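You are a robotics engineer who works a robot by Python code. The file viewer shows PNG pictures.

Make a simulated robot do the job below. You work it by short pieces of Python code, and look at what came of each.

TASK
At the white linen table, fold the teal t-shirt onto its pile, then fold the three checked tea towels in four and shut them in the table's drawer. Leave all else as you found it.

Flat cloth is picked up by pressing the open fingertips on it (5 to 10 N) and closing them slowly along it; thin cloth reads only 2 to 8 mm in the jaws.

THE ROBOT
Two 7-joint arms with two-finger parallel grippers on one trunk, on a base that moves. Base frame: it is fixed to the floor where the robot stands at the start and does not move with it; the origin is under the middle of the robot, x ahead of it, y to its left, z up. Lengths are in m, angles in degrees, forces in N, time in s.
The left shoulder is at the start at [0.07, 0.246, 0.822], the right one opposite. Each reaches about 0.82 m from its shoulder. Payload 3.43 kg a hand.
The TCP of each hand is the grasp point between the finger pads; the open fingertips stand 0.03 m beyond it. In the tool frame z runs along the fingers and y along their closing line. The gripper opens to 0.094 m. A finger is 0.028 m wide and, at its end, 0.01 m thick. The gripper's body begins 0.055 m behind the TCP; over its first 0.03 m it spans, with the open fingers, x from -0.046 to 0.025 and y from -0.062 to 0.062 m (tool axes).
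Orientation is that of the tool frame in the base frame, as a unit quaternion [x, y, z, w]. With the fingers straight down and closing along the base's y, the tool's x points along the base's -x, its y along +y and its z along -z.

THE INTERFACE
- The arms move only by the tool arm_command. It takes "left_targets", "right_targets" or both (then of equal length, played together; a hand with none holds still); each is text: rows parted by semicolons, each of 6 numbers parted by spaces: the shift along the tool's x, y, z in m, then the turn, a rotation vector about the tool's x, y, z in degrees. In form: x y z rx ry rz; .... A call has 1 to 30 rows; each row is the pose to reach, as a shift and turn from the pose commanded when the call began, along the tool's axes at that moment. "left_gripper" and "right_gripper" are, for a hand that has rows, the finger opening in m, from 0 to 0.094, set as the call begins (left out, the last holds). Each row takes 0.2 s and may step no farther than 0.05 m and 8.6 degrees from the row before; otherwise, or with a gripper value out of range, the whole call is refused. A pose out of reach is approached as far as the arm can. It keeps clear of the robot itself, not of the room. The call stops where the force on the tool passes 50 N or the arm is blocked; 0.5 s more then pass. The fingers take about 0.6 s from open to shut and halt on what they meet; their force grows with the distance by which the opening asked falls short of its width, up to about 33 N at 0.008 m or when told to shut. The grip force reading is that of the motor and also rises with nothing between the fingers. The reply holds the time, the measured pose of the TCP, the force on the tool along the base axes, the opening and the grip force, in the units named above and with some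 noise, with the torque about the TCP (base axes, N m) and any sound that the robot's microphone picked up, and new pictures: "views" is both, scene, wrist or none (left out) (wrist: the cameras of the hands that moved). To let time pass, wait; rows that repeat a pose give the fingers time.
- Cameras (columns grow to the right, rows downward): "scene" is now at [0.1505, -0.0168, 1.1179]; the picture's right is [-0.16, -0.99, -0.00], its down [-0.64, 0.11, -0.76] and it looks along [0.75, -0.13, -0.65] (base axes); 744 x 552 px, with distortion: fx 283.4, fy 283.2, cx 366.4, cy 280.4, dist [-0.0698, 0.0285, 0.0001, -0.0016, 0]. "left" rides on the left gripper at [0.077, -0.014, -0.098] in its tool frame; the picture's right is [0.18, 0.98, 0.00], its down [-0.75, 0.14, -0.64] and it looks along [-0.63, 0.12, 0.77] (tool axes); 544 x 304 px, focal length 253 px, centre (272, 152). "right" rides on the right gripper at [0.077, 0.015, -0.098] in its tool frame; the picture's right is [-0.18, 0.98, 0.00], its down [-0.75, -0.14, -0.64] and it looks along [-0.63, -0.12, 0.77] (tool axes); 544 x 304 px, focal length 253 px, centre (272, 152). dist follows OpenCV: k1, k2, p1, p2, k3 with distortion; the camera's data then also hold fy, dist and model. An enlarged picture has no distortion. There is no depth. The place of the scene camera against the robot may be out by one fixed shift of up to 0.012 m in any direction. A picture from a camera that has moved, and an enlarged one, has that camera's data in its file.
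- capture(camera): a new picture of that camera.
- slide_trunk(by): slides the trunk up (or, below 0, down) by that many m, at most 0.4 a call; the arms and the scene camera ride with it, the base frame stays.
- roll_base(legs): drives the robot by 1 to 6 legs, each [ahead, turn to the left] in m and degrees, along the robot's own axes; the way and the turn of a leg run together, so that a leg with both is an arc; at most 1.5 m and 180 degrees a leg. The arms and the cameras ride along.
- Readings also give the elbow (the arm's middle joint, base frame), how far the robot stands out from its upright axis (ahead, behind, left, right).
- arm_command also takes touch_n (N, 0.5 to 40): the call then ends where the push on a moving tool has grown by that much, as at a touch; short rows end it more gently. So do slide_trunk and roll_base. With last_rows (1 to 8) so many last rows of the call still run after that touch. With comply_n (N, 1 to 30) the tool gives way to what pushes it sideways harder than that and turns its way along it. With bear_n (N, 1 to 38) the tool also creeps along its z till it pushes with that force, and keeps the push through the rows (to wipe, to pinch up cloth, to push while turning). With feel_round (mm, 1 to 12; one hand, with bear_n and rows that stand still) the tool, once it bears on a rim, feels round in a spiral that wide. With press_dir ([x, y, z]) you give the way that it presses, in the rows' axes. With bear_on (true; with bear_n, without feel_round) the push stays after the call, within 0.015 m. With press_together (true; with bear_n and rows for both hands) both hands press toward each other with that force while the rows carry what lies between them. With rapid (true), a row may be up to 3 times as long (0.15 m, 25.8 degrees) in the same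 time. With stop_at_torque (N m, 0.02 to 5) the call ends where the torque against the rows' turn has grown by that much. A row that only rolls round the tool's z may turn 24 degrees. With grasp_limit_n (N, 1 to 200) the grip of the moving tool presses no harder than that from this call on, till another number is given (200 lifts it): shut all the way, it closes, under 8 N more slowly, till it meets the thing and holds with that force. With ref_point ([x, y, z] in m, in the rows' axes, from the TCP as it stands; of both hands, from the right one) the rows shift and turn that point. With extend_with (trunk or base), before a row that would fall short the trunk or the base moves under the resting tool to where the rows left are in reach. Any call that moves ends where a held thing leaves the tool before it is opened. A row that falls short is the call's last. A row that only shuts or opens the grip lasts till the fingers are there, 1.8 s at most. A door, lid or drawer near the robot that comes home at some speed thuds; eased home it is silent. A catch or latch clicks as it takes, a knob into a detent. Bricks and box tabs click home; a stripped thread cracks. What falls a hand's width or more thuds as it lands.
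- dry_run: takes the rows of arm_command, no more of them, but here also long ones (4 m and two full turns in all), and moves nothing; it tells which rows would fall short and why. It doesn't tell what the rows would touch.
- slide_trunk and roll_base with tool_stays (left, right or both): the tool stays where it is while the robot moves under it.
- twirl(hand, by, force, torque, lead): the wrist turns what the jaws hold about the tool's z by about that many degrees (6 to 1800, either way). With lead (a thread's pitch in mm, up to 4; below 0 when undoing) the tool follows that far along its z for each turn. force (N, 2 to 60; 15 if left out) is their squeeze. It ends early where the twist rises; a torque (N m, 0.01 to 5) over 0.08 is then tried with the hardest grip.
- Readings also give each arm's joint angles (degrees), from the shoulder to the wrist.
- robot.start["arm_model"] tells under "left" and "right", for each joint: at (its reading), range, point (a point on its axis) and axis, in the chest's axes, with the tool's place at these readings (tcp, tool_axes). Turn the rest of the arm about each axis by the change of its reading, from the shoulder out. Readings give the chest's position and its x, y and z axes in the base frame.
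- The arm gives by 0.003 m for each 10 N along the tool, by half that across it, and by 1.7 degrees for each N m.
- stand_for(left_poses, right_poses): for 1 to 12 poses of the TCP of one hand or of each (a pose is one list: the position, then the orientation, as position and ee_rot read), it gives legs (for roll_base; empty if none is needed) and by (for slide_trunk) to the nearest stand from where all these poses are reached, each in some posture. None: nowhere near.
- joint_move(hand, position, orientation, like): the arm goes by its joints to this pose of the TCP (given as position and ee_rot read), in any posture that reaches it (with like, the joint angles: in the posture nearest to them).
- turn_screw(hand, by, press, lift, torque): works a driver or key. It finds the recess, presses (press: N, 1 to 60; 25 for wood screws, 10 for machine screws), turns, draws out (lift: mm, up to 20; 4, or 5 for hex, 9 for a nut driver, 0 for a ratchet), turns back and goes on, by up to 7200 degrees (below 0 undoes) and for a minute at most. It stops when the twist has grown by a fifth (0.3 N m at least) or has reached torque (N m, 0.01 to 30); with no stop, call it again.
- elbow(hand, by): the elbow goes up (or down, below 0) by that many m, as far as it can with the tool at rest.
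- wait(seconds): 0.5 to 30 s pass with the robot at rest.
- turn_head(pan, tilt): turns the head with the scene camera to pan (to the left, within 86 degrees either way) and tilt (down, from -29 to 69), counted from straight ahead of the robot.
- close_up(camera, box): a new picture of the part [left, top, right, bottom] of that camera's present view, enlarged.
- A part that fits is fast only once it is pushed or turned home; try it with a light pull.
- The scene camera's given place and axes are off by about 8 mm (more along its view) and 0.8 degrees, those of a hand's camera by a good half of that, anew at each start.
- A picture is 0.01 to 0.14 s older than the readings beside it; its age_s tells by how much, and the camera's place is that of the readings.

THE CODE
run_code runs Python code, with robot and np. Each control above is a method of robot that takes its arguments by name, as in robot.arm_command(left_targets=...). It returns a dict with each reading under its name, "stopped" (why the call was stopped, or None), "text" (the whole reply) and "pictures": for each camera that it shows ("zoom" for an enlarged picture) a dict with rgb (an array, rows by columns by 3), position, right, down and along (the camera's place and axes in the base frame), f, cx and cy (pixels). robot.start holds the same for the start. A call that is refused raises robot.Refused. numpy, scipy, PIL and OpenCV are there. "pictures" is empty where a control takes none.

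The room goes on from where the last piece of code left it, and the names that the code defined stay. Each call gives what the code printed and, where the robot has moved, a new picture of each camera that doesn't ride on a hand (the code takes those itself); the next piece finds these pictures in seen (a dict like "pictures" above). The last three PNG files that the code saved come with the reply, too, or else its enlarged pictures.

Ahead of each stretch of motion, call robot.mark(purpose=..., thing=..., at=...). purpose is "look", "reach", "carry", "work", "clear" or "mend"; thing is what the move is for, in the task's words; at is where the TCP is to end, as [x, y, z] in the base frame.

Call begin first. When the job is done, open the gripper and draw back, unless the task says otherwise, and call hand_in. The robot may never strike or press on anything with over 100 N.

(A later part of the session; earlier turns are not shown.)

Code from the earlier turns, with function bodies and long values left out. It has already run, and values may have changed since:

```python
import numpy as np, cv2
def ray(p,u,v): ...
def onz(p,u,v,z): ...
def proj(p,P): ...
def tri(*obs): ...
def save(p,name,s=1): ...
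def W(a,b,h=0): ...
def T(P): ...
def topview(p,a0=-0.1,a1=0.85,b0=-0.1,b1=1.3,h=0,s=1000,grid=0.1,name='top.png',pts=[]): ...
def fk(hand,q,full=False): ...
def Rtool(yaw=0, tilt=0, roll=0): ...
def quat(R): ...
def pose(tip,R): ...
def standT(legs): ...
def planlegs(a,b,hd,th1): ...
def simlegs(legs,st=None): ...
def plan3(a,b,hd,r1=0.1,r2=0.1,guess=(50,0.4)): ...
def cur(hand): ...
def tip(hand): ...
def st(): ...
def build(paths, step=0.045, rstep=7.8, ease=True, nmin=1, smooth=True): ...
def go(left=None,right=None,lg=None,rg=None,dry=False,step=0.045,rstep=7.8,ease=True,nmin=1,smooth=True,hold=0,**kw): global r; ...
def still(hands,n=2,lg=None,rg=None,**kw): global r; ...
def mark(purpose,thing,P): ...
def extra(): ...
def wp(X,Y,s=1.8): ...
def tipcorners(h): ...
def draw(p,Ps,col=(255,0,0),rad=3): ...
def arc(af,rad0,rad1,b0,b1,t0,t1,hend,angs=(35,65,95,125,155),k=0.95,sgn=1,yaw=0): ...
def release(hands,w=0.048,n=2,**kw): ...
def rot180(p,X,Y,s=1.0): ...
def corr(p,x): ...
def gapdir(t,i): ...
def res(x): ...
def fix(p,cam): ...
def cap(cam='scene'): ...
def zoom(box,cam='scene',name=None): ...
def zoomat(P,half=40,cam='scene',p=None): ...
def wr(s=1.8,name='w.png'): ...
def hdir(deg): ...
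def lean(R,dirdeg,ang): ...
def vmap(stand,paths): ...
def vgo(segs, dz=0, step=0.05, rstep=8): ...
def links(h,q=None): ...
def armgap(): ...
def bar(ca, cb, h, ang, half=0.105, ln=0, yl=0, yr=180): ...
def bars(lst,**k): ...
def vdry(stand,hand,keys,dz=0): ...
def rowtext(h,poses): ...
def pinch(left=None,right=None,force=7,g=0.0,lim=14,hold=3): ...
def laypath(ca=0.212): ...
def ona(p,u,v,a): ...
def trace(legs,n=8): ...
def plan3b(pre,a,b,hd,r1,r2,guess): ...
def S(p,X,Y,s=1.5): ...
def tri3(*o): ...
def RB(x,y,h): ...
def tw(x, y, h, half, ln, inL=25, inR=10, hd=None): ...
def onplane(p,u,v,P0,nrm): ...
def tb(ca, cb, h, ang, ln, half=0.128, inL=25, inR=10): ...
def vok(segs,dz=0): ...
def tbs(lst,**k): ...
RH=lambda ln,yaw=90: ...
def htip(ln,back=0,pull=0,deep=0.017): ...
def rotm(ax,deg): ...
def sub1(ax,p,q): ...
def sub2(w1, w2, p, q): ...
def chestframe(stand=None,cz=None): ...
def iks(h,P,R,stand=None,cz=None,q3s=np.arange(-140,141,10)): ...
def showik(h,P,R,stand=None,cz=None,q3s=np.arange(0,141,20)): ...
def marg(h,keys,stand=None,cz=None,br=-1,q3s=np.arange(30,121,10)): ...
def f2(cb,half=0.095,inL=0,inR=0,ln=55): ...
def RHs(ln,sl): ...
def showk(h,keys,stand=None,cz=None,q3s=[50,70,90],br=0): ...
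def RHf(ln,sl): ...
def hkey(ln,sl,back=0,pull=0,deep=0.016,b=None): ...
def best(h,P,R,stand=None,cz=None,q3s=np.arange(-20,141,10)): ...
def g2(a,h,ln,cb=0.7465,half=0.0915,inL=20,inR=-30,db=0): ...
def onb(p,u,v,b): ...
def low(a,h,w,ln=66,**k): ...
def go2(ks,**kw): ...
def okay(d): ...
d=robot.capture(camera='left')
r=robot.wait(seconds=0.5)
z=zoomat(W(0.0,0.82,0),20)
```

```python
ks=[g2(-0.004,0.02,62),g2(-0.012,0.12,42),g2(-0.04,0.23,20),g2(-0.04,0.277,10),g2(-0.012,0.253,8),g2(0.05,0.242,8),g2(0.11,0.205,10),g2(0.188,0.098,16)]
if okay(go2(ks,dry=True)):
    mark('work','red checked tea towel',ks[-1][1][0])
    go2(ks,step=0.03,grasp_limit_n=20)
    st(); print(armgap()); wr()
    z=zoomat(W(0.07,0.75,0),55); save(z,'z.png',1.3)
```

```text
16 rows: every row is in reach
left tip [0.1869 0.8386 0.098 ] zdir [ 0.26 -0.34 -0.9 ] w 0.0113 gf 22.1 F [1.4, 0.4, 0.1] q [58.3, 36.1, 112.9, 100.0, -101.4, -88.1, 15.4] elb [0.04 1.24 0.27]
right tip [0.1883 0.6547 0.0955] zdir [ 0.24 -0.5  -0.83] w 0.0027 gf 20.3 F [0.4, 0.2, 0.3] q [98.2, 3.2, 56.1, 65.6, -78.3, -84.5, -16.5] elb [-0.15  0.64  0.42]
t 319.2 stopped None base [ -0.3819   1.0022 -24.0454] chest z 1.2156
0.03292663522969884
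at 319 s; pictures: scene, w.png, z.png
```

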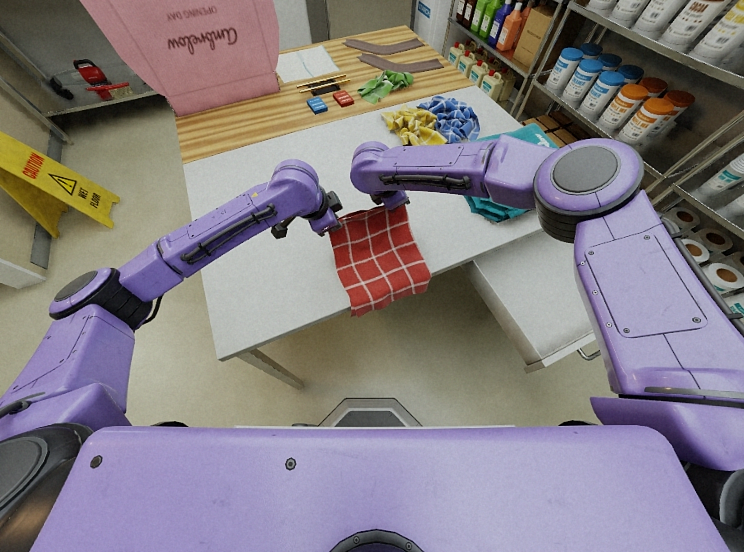

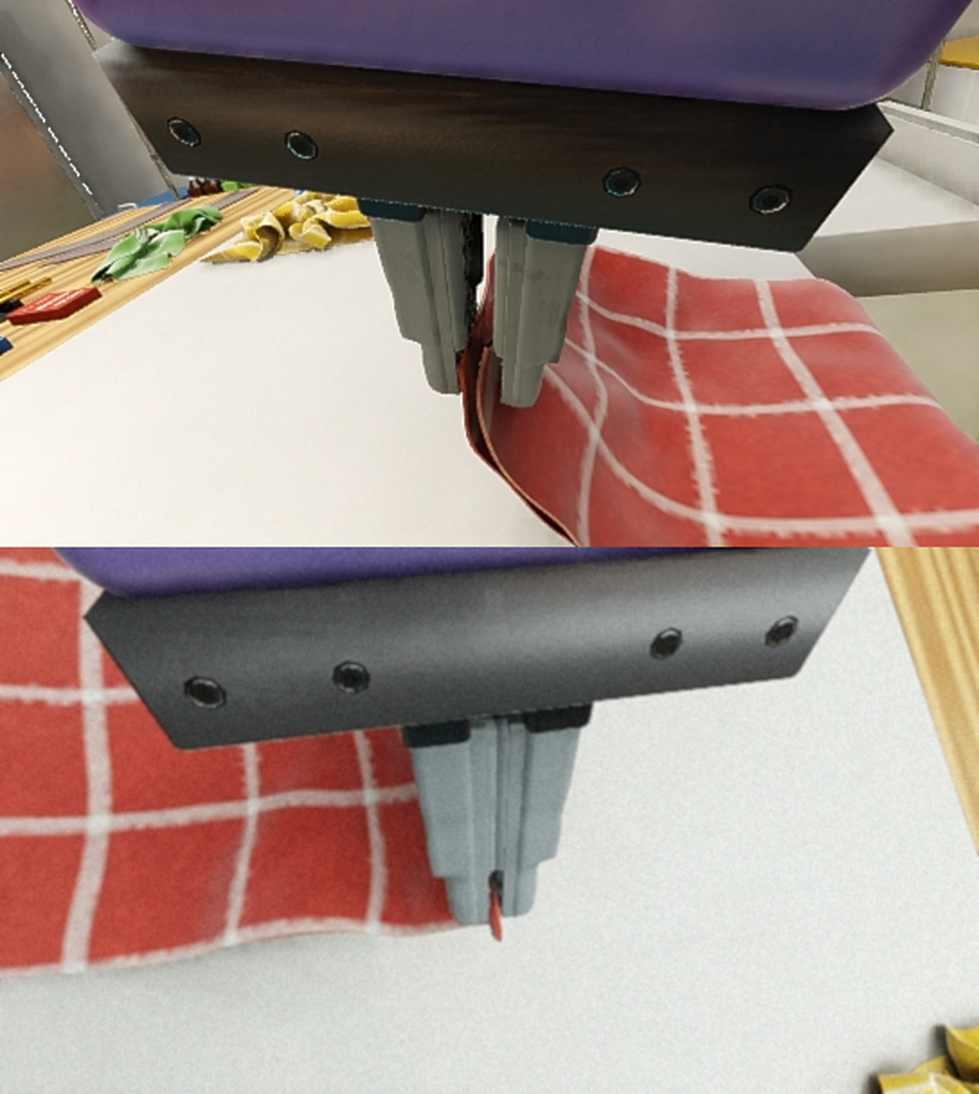

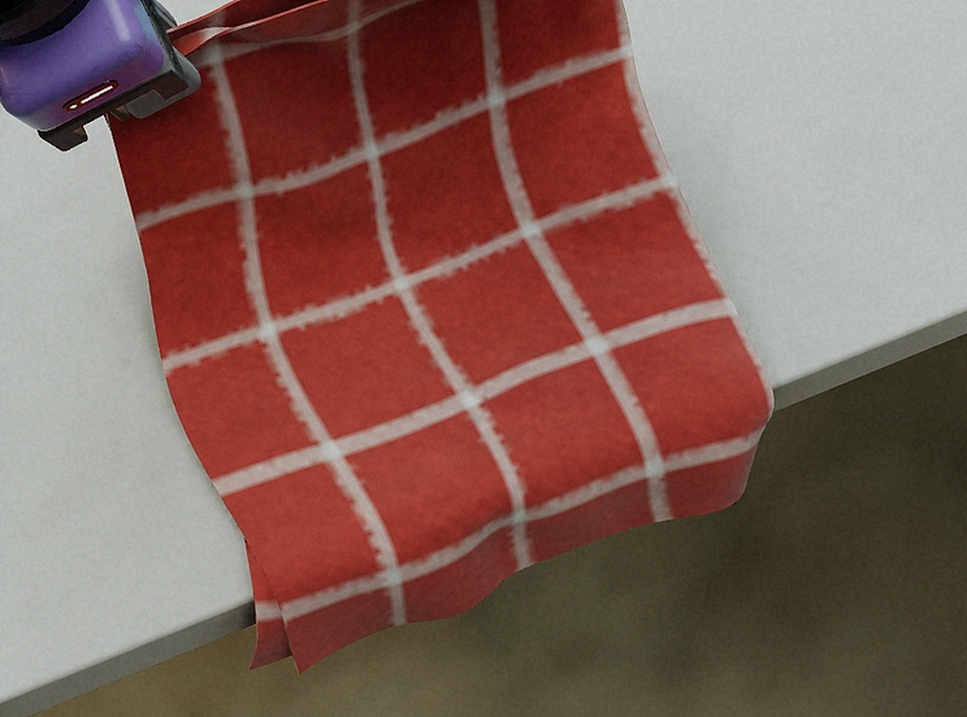

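```python
topview(z,-0.08,0.25,0.55,0.95,h=0.004,s=2000,grid=0.05)
```

```text
at 319 s; pictures: top.png
```

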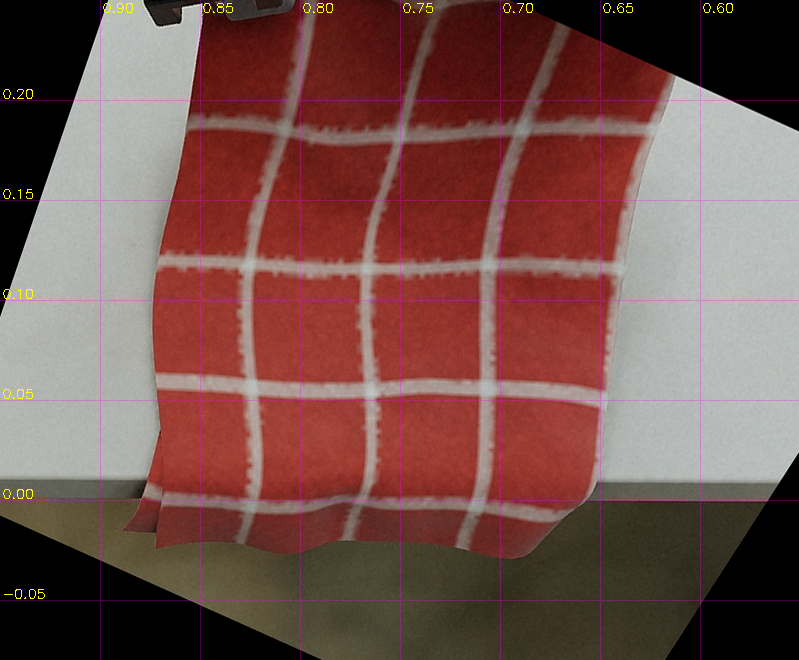

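```python
ks=[g2(0.225,0.065,10,db=0.006),g2(0.244,0.05,8,db=0.008),g2(0.20,0.085,16,db=0.008),g2(0.13,0.105,28,db=0.008)]
if okay(go2(ks,dry=True)):
    go2(ks[:2],step=0.025)
    z0=zoomat(W(0.07,0.75,0),55)
    topview(z0,-0.08,0.25,0.55,0.95,h=0.004,s=2000,grid=0.05)
    st()
```

```text
6 rows: right hand would fall short: row 2 (row 2: the arm is stretched; short by 0.018 m and 2.0 degrees; another posture of the arm reaches the last pose; with extend_with the robot looks for a place from which the rows are in reach)
at 319 s; pictures: scene
```

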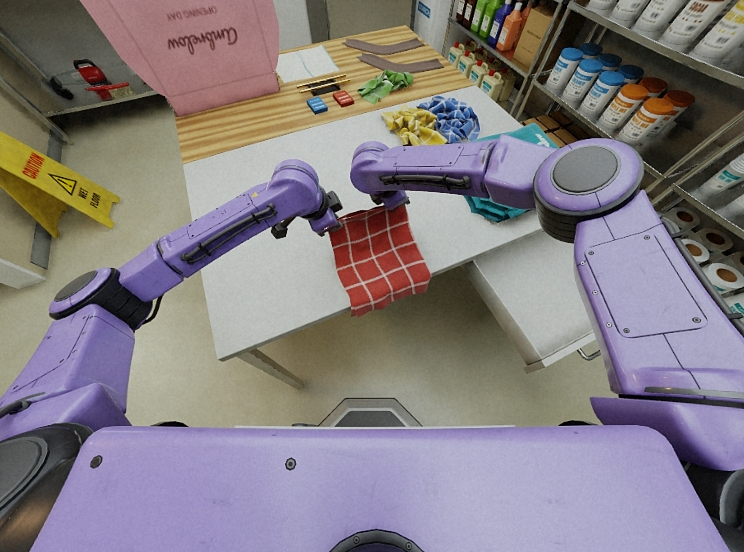

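```python
ks=[g2(0.22,0.068,18,db=0.006),g2(0.239,0.05,20,db=0.008)]
if okay(go2(ks,dry=True)):
    go2(ks,step=0.025)
    z0=zoomat(W(0.07,0.75,0),55)
    topview(z0,-0.08,0.25,0.55,0.95,h=0.004,s=2000,grid=0.05)
    st(); save(z0,'z.png',1.3)
```

```text
3 rows: every row is in reach
left tip [0.2391 0.8463 0.0501] zdir [ 0.32 -0.34 -0.88] w 0.0113 gf 22.0 F [1.1, 0.6, 0.2] q [55.7, 34.4, 112.0, 89.1, -109.9, -77.0, 4.2] elb [0.04 1.24 0.26]
right tip [0.2386 0.6623 0.0507] zdir [ 0.29 -0.5  -0.81] w 0.0027 gf 20.3 F [-0.2, 0.5, -0.4] q [86.7, -8.6, 54.5, 40.4, -82.5, -76.0, -25.5] elb [-0.14  0.69  0.36]
t 320.7 stopped None base [ -0.3819   1.0022 -24.0454] chest z 1.216
at 321 s; pictures: scene, top.png, z.png
```

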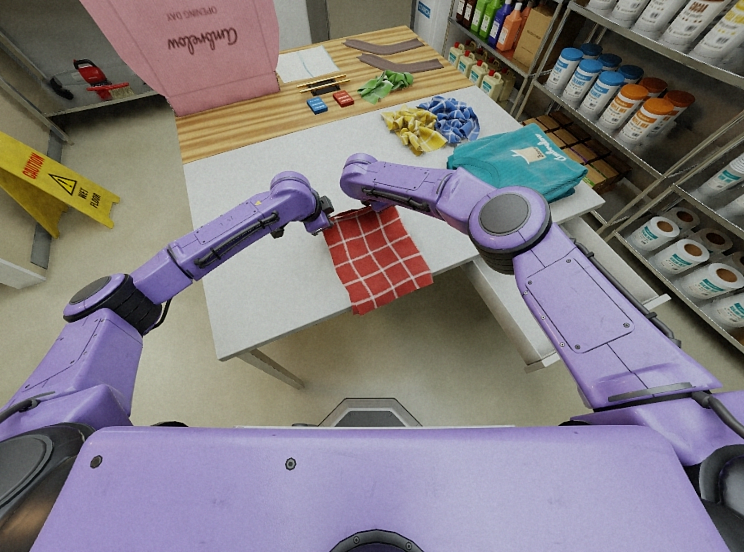

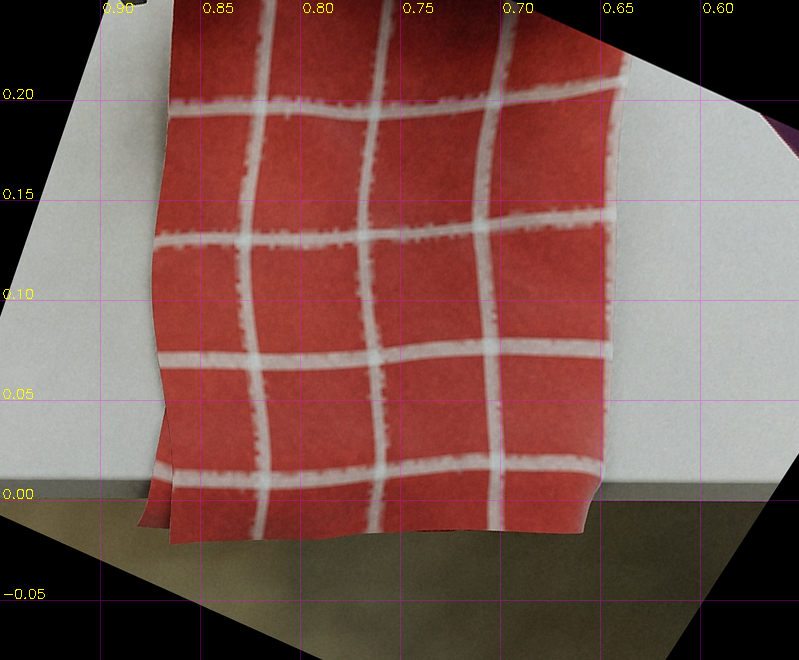

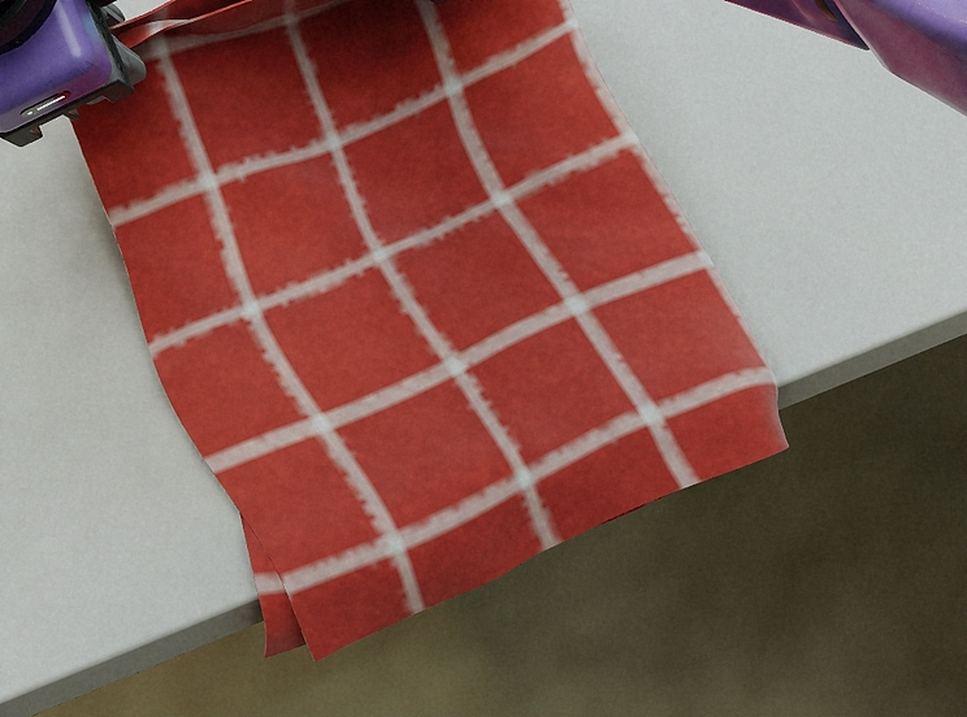

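```python
ks=[g2(0.19,0.088,25,db=0.008),g2(0.12,0.11,36,db=0.009),g2(0.05,0.075,52,db=0.009),g2(0.001,0.018,64,db=0.009)]
if okay(go2(ks,dry=True)):
    go2(ks,step=0.03)
    z0=zoomat(W(0.05,0.75,0),50)
    topview(z0,-0.08,0.25,0.55,0.95,h=0.012,s=2000,grid=0.05)
    st(); wr()
```

```text
8 rows: every row is in reach
left tip [0.0005 0.8465 0.0196] zdir [ 0.84 -0.34 -0.42] w 0.0111 gf 21.6 F [2.7, 0.6, -1.3] q [48.1, 21.2, 69.7, 113.6, -159.3, -125.7, 71.5] elb [-0.    1.19  0.2 ]
right tip [0.0018 0.6645 0.0167] zdir [ 0.78 -0.5  -0.38] w 0.0027 gf 20.1 F [1.0, -0.6, 0.1] q [88.5, 17.7, 32.8, 116.5, -137.8, -116.0, 82.1] elb [-0.19  0.57  0.36]
t 324.4 stopped None base [ -0.3819   1.0022 -24.0454] chest z 1.216
at 324 s; pictures: scene, top.png, w.png
```

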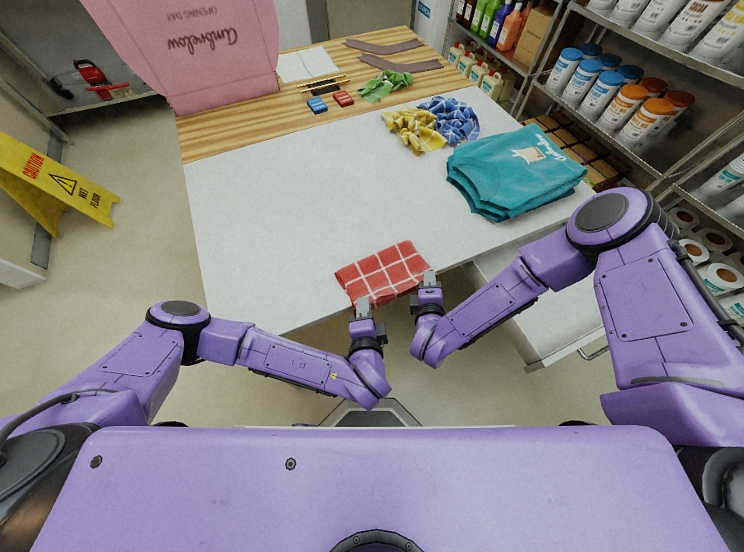

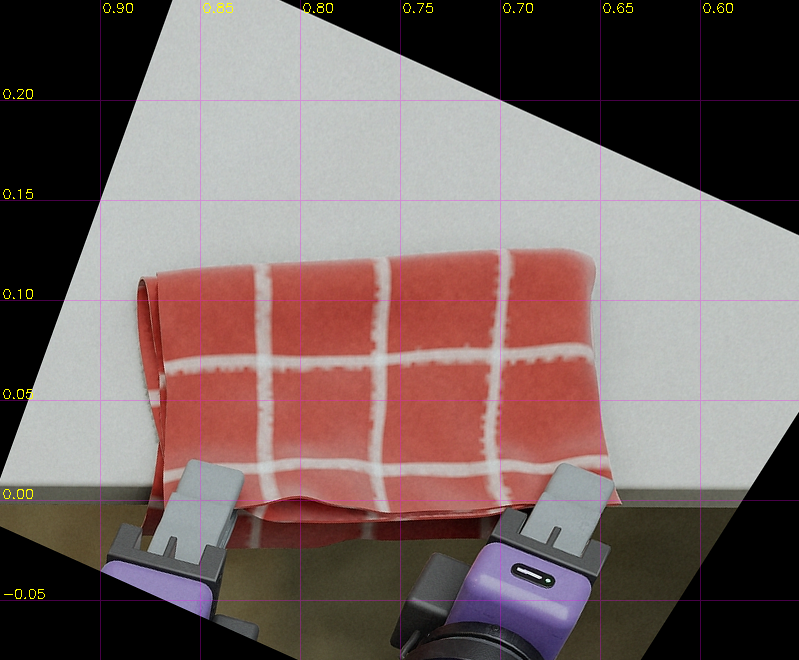

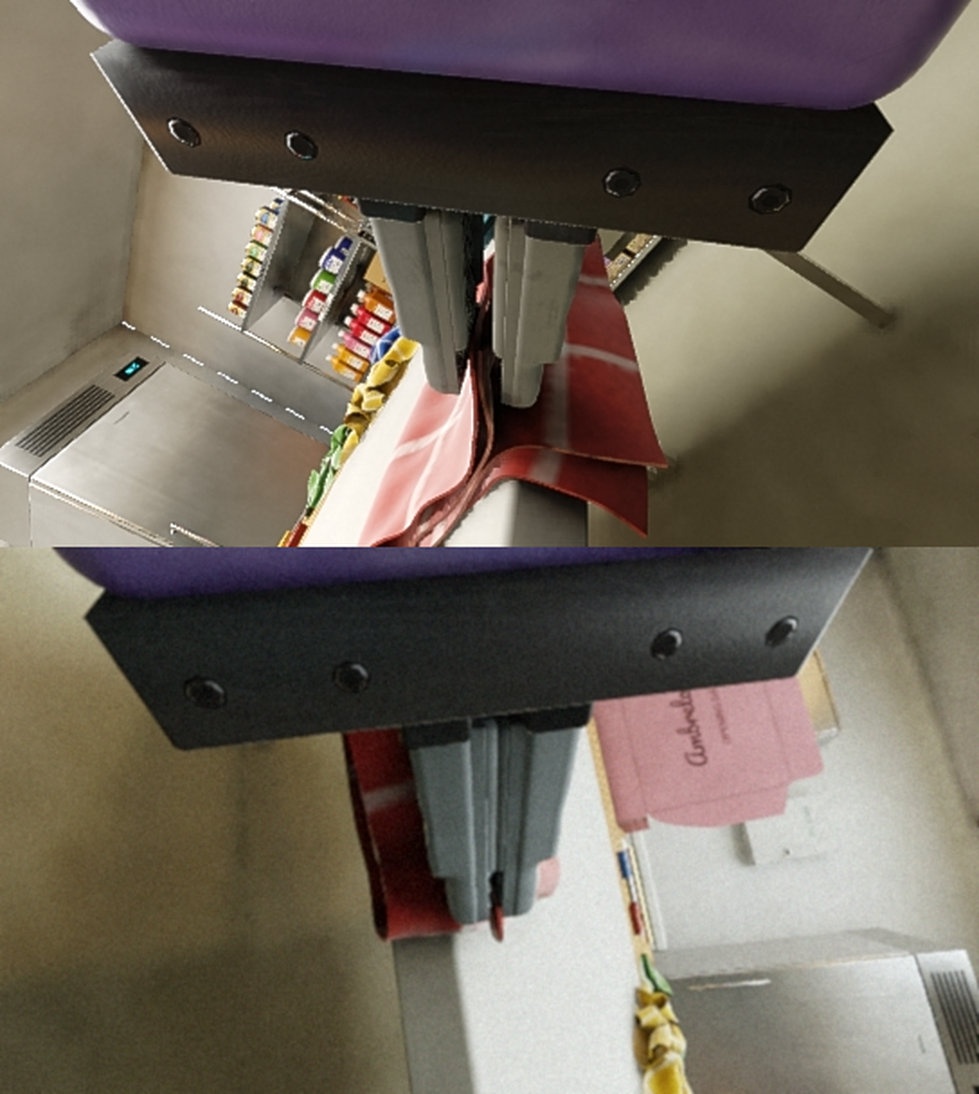

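```python
print(onb(*wp(647,533),0.88),onb(*wp(666,465),0.866),onb(*wp(384,938),0.655))
ks=[g2(-0.002,0.014,65,db=0.009),g2(-0.012,0.006,66,db=0.012),g2(-0.04,0.0,66,db=0.022)]
if okay(go2(ks,dry=True)):
    mark('clear','red checked tea towel',ks[-1][1][0])
    go2(ks[:1],lg=0.064,rg=0.064,nmin=2,ease=False,grasp_limit_n=200)
    go2(ks[1:],step=0.018)
    z0=zoomat(W(0.05,0.75,0),50)
    topview(z0,-0.08,0.25,0.55,0.95,h=0.012,s=2000,grid=0.05)
    st(); wr()
```

```text
[-0.0039  0.88   -0.0344] [-0.0156  0.866  -0.0334] [-0.057   0.655   0.0142]
2 rows: every row is in reach
left tip [-0.0397  0.8605 -0.    ] zdir [ 0.86 -0.35 -0.38] w 0.0638 gf 0.1 F [3.4, 0.3, -0.9] q [49.9, 15.0, 59.2, 111.2, -150.6, -138.5, 87.6] elb [-0.01  1.16  0.2 ]
right tip [-0.0409  0.6769  0.0001] zdir [ 0.79 -0.5  -0.36] w 0.0636 gf 0.0 F [0.9, -0.9, 0.1] q [80.5, 19.9, 32.9, 118.0, -138.3, -128.2, 89.3] elb [-0.21  0.56  0.32]
t 327.0 stopped None base [ -0.3819   1.0022 -24.0454] chest z 1.2162
at 327 s; pictures: scene, top.png, w.png
```

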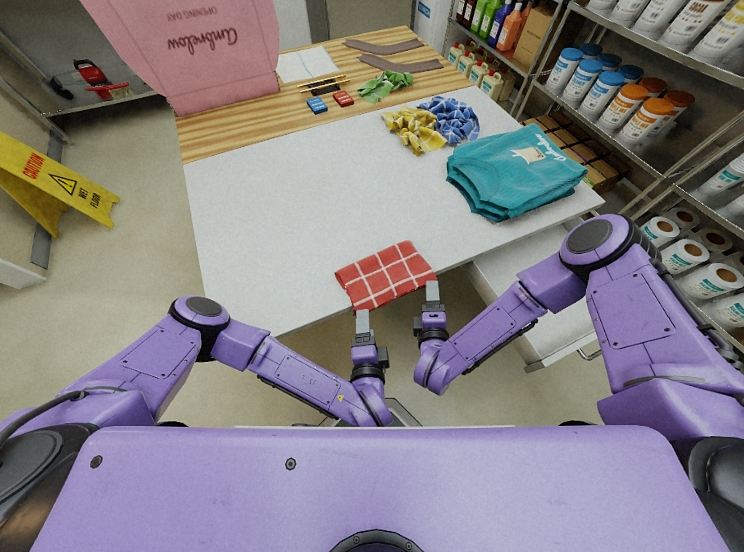

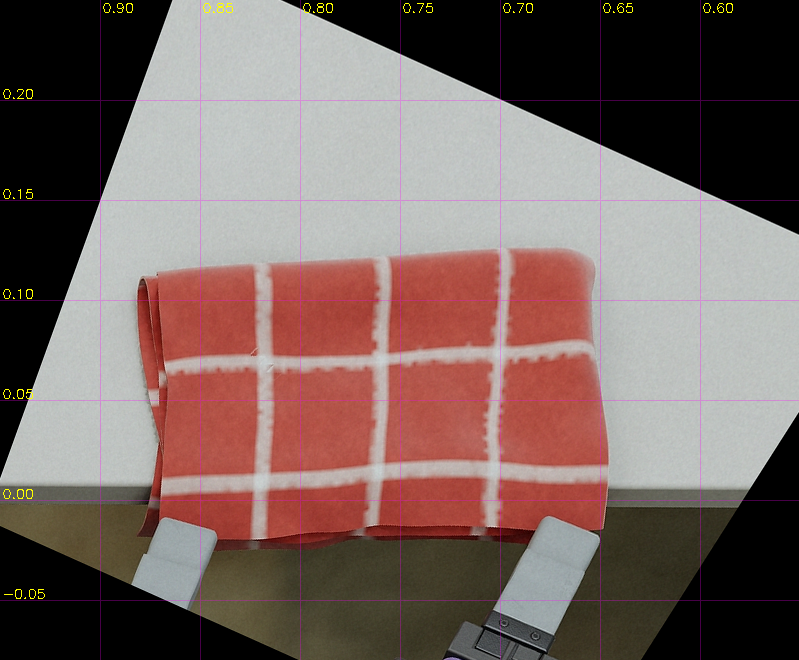

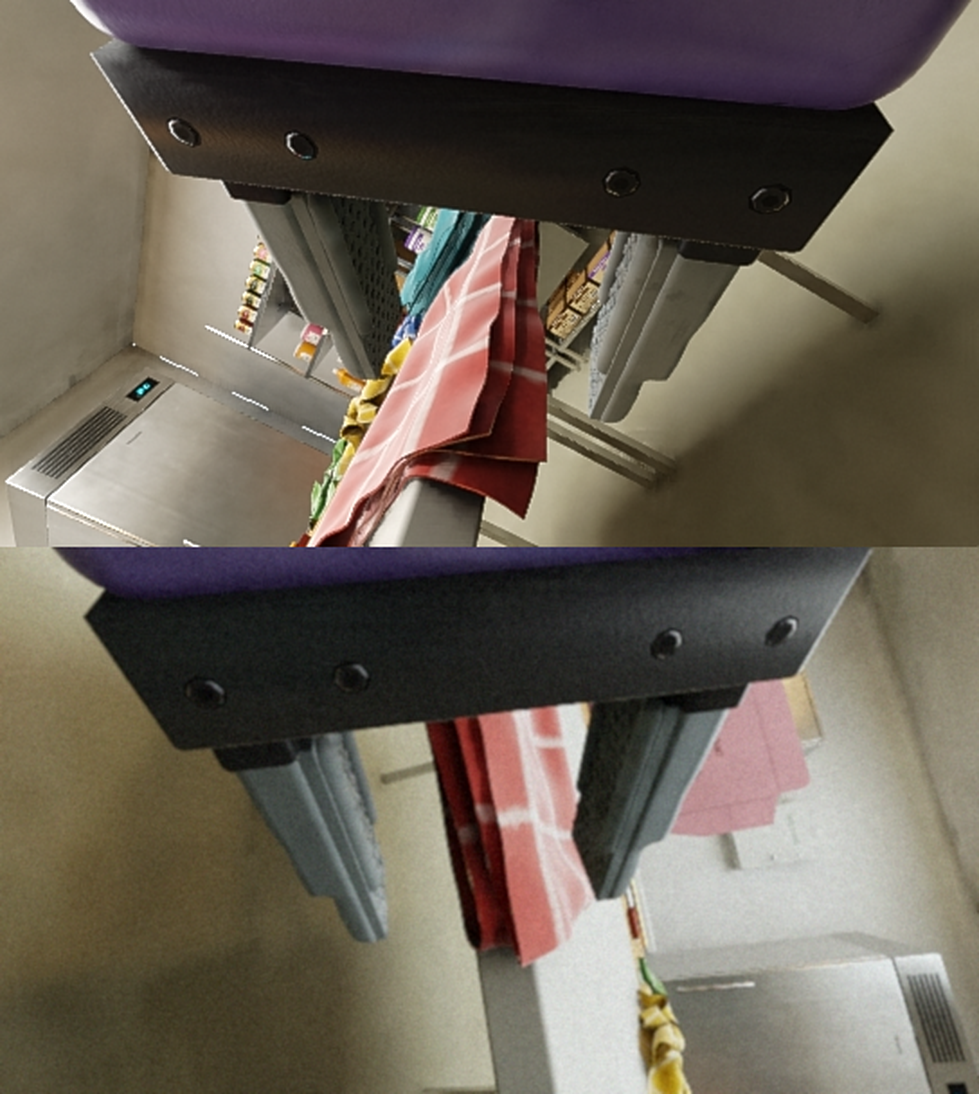

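```python
for (X,Y),b in (((526,517),0.879),((546,460),0.868),((491,432),0.868),((469,428),0.868),((545,378),0.826),((538,308),0.768),((480,527),0.882),((420,478),0.875)): print('L',onb(*wp(X,Y),b))
for (X,Y),b in (((482,950),0.66),((524,963),0.649),((461,835),0.708),((480,812),0.705),((500,815),0.703)): print('R',onb(*wp(X,Y),b))
zl=zoomat(W(-0.005,0.85,-0.015),45,'left'); zrr=zoomat(W(-0.005,0.67,-0.015),45,'right')
save(np.concatenate([zl['rgb'][::-1,::-1],zrr['rgb'][::-1,::-1]],0),'z.png',1.8)
```

```text
L [-0.0041  0.879  -0.0365]
L [-0.0203  0.868  -0.0338]
L [-0.0203  0.868  -0.0126]
L [-0.0173  0.868  -0.0059]
L [-0.0174  0.826  -0.0322]
L [-0.0108  0.768  -0.0279]
L [ 0.0071  0.882  -0.0254]
L [ 0.0077  0.875  -0.0007]
R [-0.0798  0.66    0.0097]
R [-0.035   0.649   0.0066]
R [ 0.0515  0.708  -0.0417]
R [-0.0167  0.705  -0.006 ]
R [-0.0117  0.703   0.0004]
at 327 s; pictures: z.png
```

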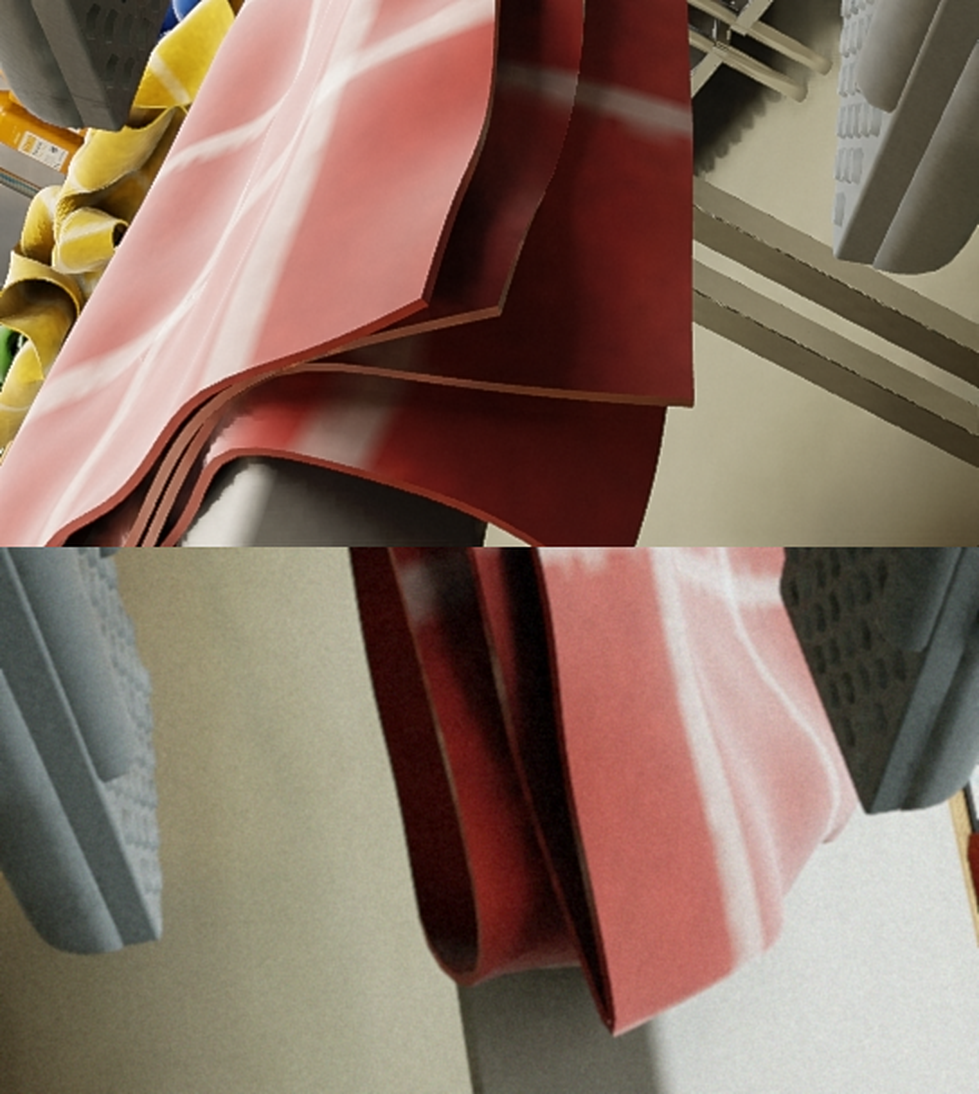

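```python
K4=dict(cb=0.7575,half=0.0885)
def scoop(K,deep=True):
    w=0.084
    ks=[low(-0.035,-0.05,w,db=0.008,**K),low(0.0,-0.053,w,**K),low(0.018,-0.049,w,**K),low(0.006,-0.040,w,**K),low(-0.004,-0.031,w,**K),low(-0.011,-0.023,w,**K)]
    return ks
ks=scoop(K4)
fin=g2(0.0,0.005,66,**K4)
if okay(go2(ks+[fin],dry=True)):
    mark('reach','red checked tea towel, folded',fin[1][0])
    go2(ks,lg=0.084,rg=0.084,step=0.011)
    st(); wr()
```

```text
4 rows: every row is in reach
left tip [0.0061 0.8455 0.0146] zdir [ 0.86 -0.34 -0.39] w 0.0838 gf 0.1 F [3.1, 0.3, -1.8] q [63.5, 12.6, 55.0, 111.4, -140.9, -133.2, 91.0] elb [0.02 1.13 0.25]
right tip [0.0069 0.6689 0.0158] zdir [ 0.79 -0.5  -0.35] w 0.0838 gf 0.1 F [0.1, -0.6, -0.2] q [87.3, 16.4, 33.0, 114.8, -137.6, -118.2, 84.3] elb [-0.19  0.57  0.36]
t 330.3 stopped None base [ -0.3819   1.0022 -24.0454] chest z 1.2153
at 330 s; pictures: scene, w.png
```

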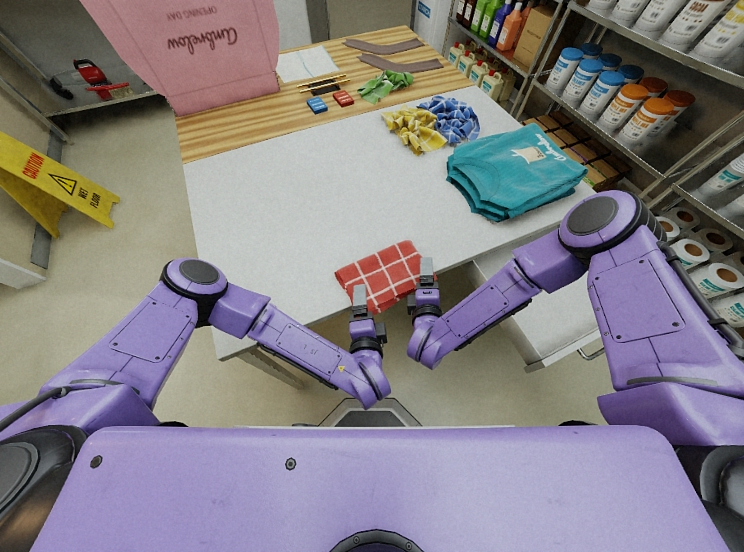

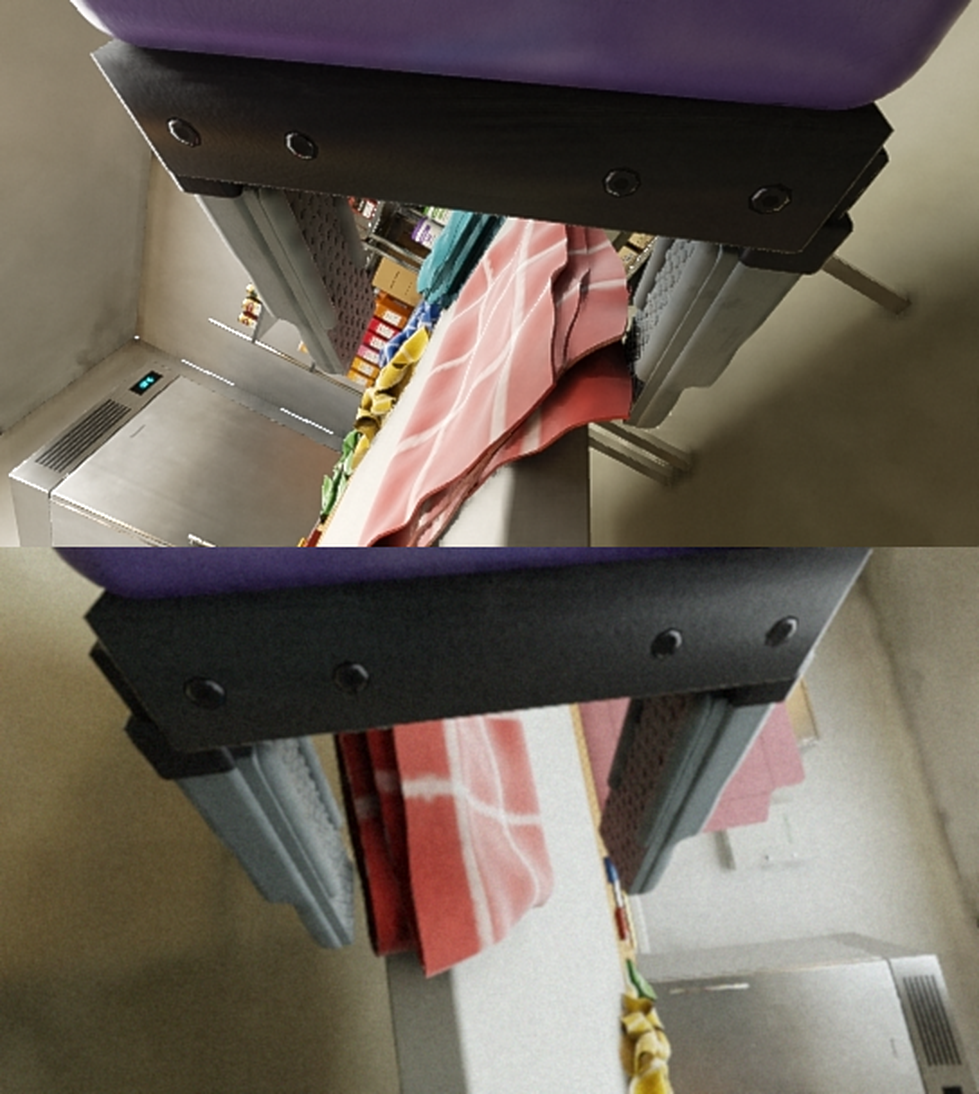

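```python
go2([g2(0.003,0.011,66,**K4)],lg=0.036,rg=0.036,nmin=2,ease=False)
go2([g2(-0.001,0.006,66,**K4)],lg=0,rg=0,nmin=4,hold=2,ease=False,grasp_limit_n=18)
st(); 
zl=zoomat(tip('left'),45,'left'); zrr=zoomat(tip('right'),45,'right')
save(np.concatenate([zl['rgb'][::-1,::-1],zrr['rgb'][::-1,::-1]],0),'z.png',1.8)
z=zoomat(W(0.03,0.76,0),40); save(z,'z2.png',1.3)
```

```text
left tip [-0.001   0.8462  0.0056] zdir [ 0.86 -0.34 -0.38] w 0.0141 gf 17.2 F [2.7, 0.5, -1.0] q [61.9, 11.7, 54.2, 109.9, -141.7, -133.8, 92.2] elb [0.02 1.13 0.24]
right tip [-0.0015  0.6693  0.0066] zdir [ 0.79 -0.5  -0.35] w 0.0038 gf 16.7 F [1.0, -1.1, 2.9] q [85.9, 16.3, 32.2, 114.5, -138.2, -118.9, 85.5] elb [-0.19  0.57  0.35]
t 333.3 stopped None base [ -0.3819   1.0022 -24.0454] chest z 1.2153
at 333 s; pictures: scene, z.png, z2.png
```

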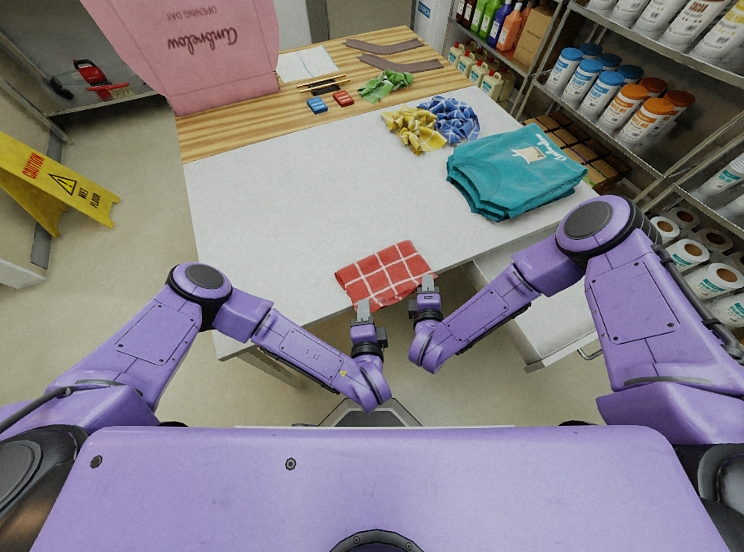

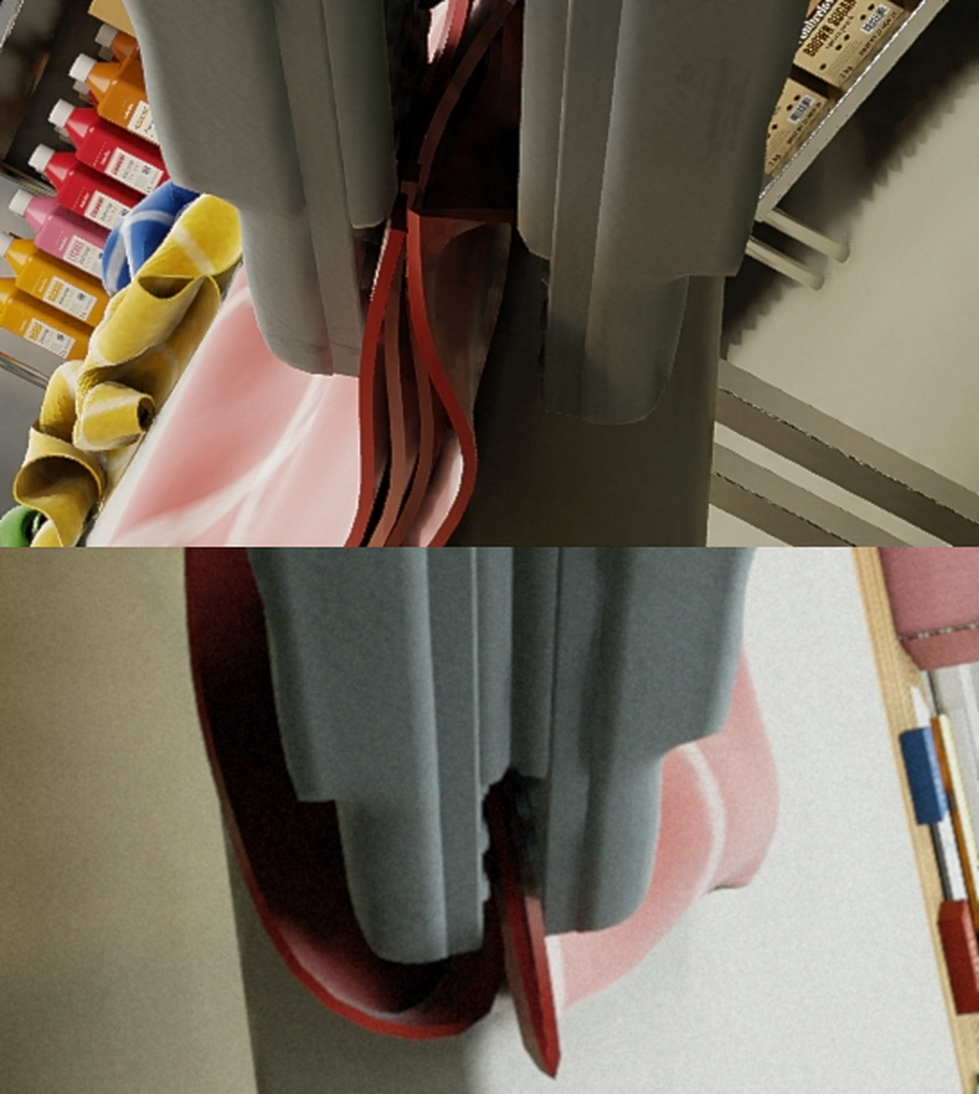

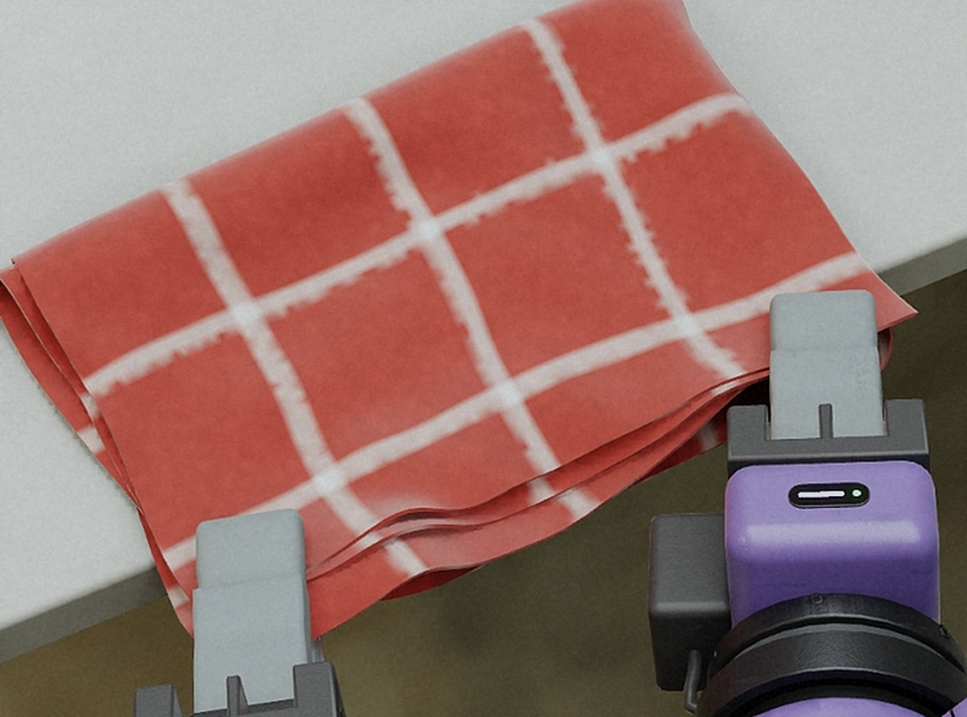

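```python
FL=-0.111
def laykeys(fl,cb=0.238,half=0.0885,**k):
    K=dict(cb=cb,half=half,**k)
    return [g2(-0.06,0.12,12,**K),g2(-0.025,fl+0.14,18,**K),g2(-0.03,fl+0.105,22,**K),g2(-0.085,fl+0.06,30,**K),g2(-0.135,fl+0.018,36,**K),g2(-0.16,fl+0.06,33,**K)]
lk=laykeys(FL)
lift=[g2(0.0,0.03,58,**K4),g2(0.02,0.11,35,**K4),g2(0.03,0.19,12,**K4)]
for s in [(-0.2,0.78,-80),(-0.24,0.76,-75),(-0.28,0.76,-70),(-0.3,0.74,-60),(-0.36,0.70,-65),(-0.45,0.62,-55)]:
    print(s,[best('left',*k[0],s)[0] if best('left',*k[0],s) else None for k in lk],[best('right',*k[1],s)[0] if best('right',*k[1],s) else None for k in lk],vok([(simlegs([]),[k[0] for k in lift],[k[1] for k in lift]),(s,[k[0] for k in lk],[k[1] for k in lk])]))
print(r['stands out'])
```

```text
(-0.2, 0.78, -80) [27, 33, 39, 32, 16, 16] [35, 29, 30, 29, 26, 29] OK
(-0.24, 0.76, -75) [25, 31, 37, 35, 20, 20] [37, 30, 32, 24, 16, 21] OK
(-0.28, 0.76, -70) [27, 34, 39, 36, 22, 21] [37, 30, 32, 24, 11, 17] OK
(-0.3, 0.74, -60) [32, 38, 43, 30, 17, 16] [50, 43, 40, 19, 4, 11] OK
(-0.36, 0.7, -65) [17, 24, 29, 39, 34, 35] [29, 22, 24, 28, 4, 12] OK
(-0.45, 0.62, -55) [13, 21, 25, 31, 36, 33] [24, 17, 20, 28, 18, 23] OK
[0.49, 0.27, 0.35, 0.38]
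at 333 s; pictures: scene
```

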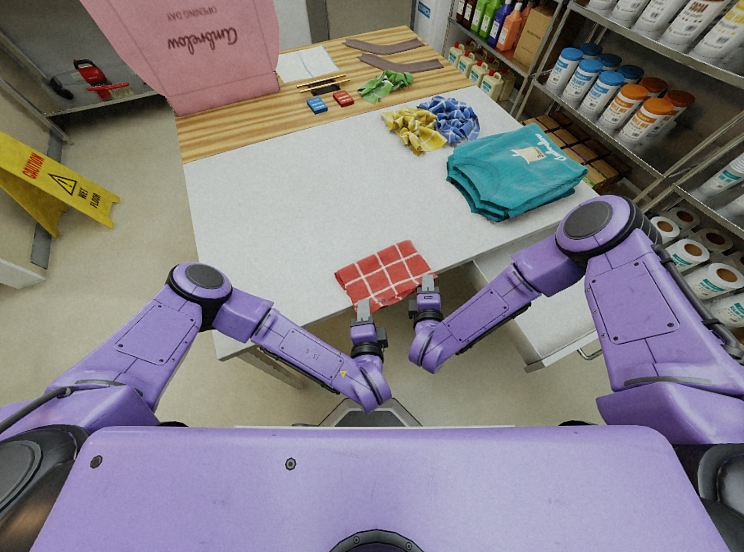

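```python
lift=[g2(0.002,0.03,58,**K4),g2(0.02,0.11,35,**K4),g2(0.015,0.235,10,**K4)]
if okay(go2(lift,dry=True)):
    mark('carry','red checked tea towel, folded',W(-0.135,0.15,FL+0.018))
    go2(lift,step=0.035)
    st(); wr()
    z=zoomat(W(0.015,0.76,0.17),60); save(z,'z2.png',1.3)
```

```text
9 rows: every row is in reach
left tip [0.015  0.8462 0.2354] zdir [ 0.16 -0.34 -0.93] w 0.0126 gf 15.6 F [0.7, 0.6, -0.1] q [96.9, 39.6, 92.3, 127.3, -71.3, -91.9, 49.3] elb [0.07 1.25 0.43]
right tip [0.0155 0.6686 0.2338] zdir [ 0.15 -0.5  -0.85] w 0.0038 gf 16.9 F [-0.4, 0.6, -0.6] q [130.9, 22.5, 54.6, 113.4, -56.3, -97.5, -1.6] elb [-0.25  0.58  0.56]
t 335.7 stopped None base [ -0.3819   1.0022 -24.0454] chest z 1.216
at 336 s; pictures: scene, w.png, z2.png
```

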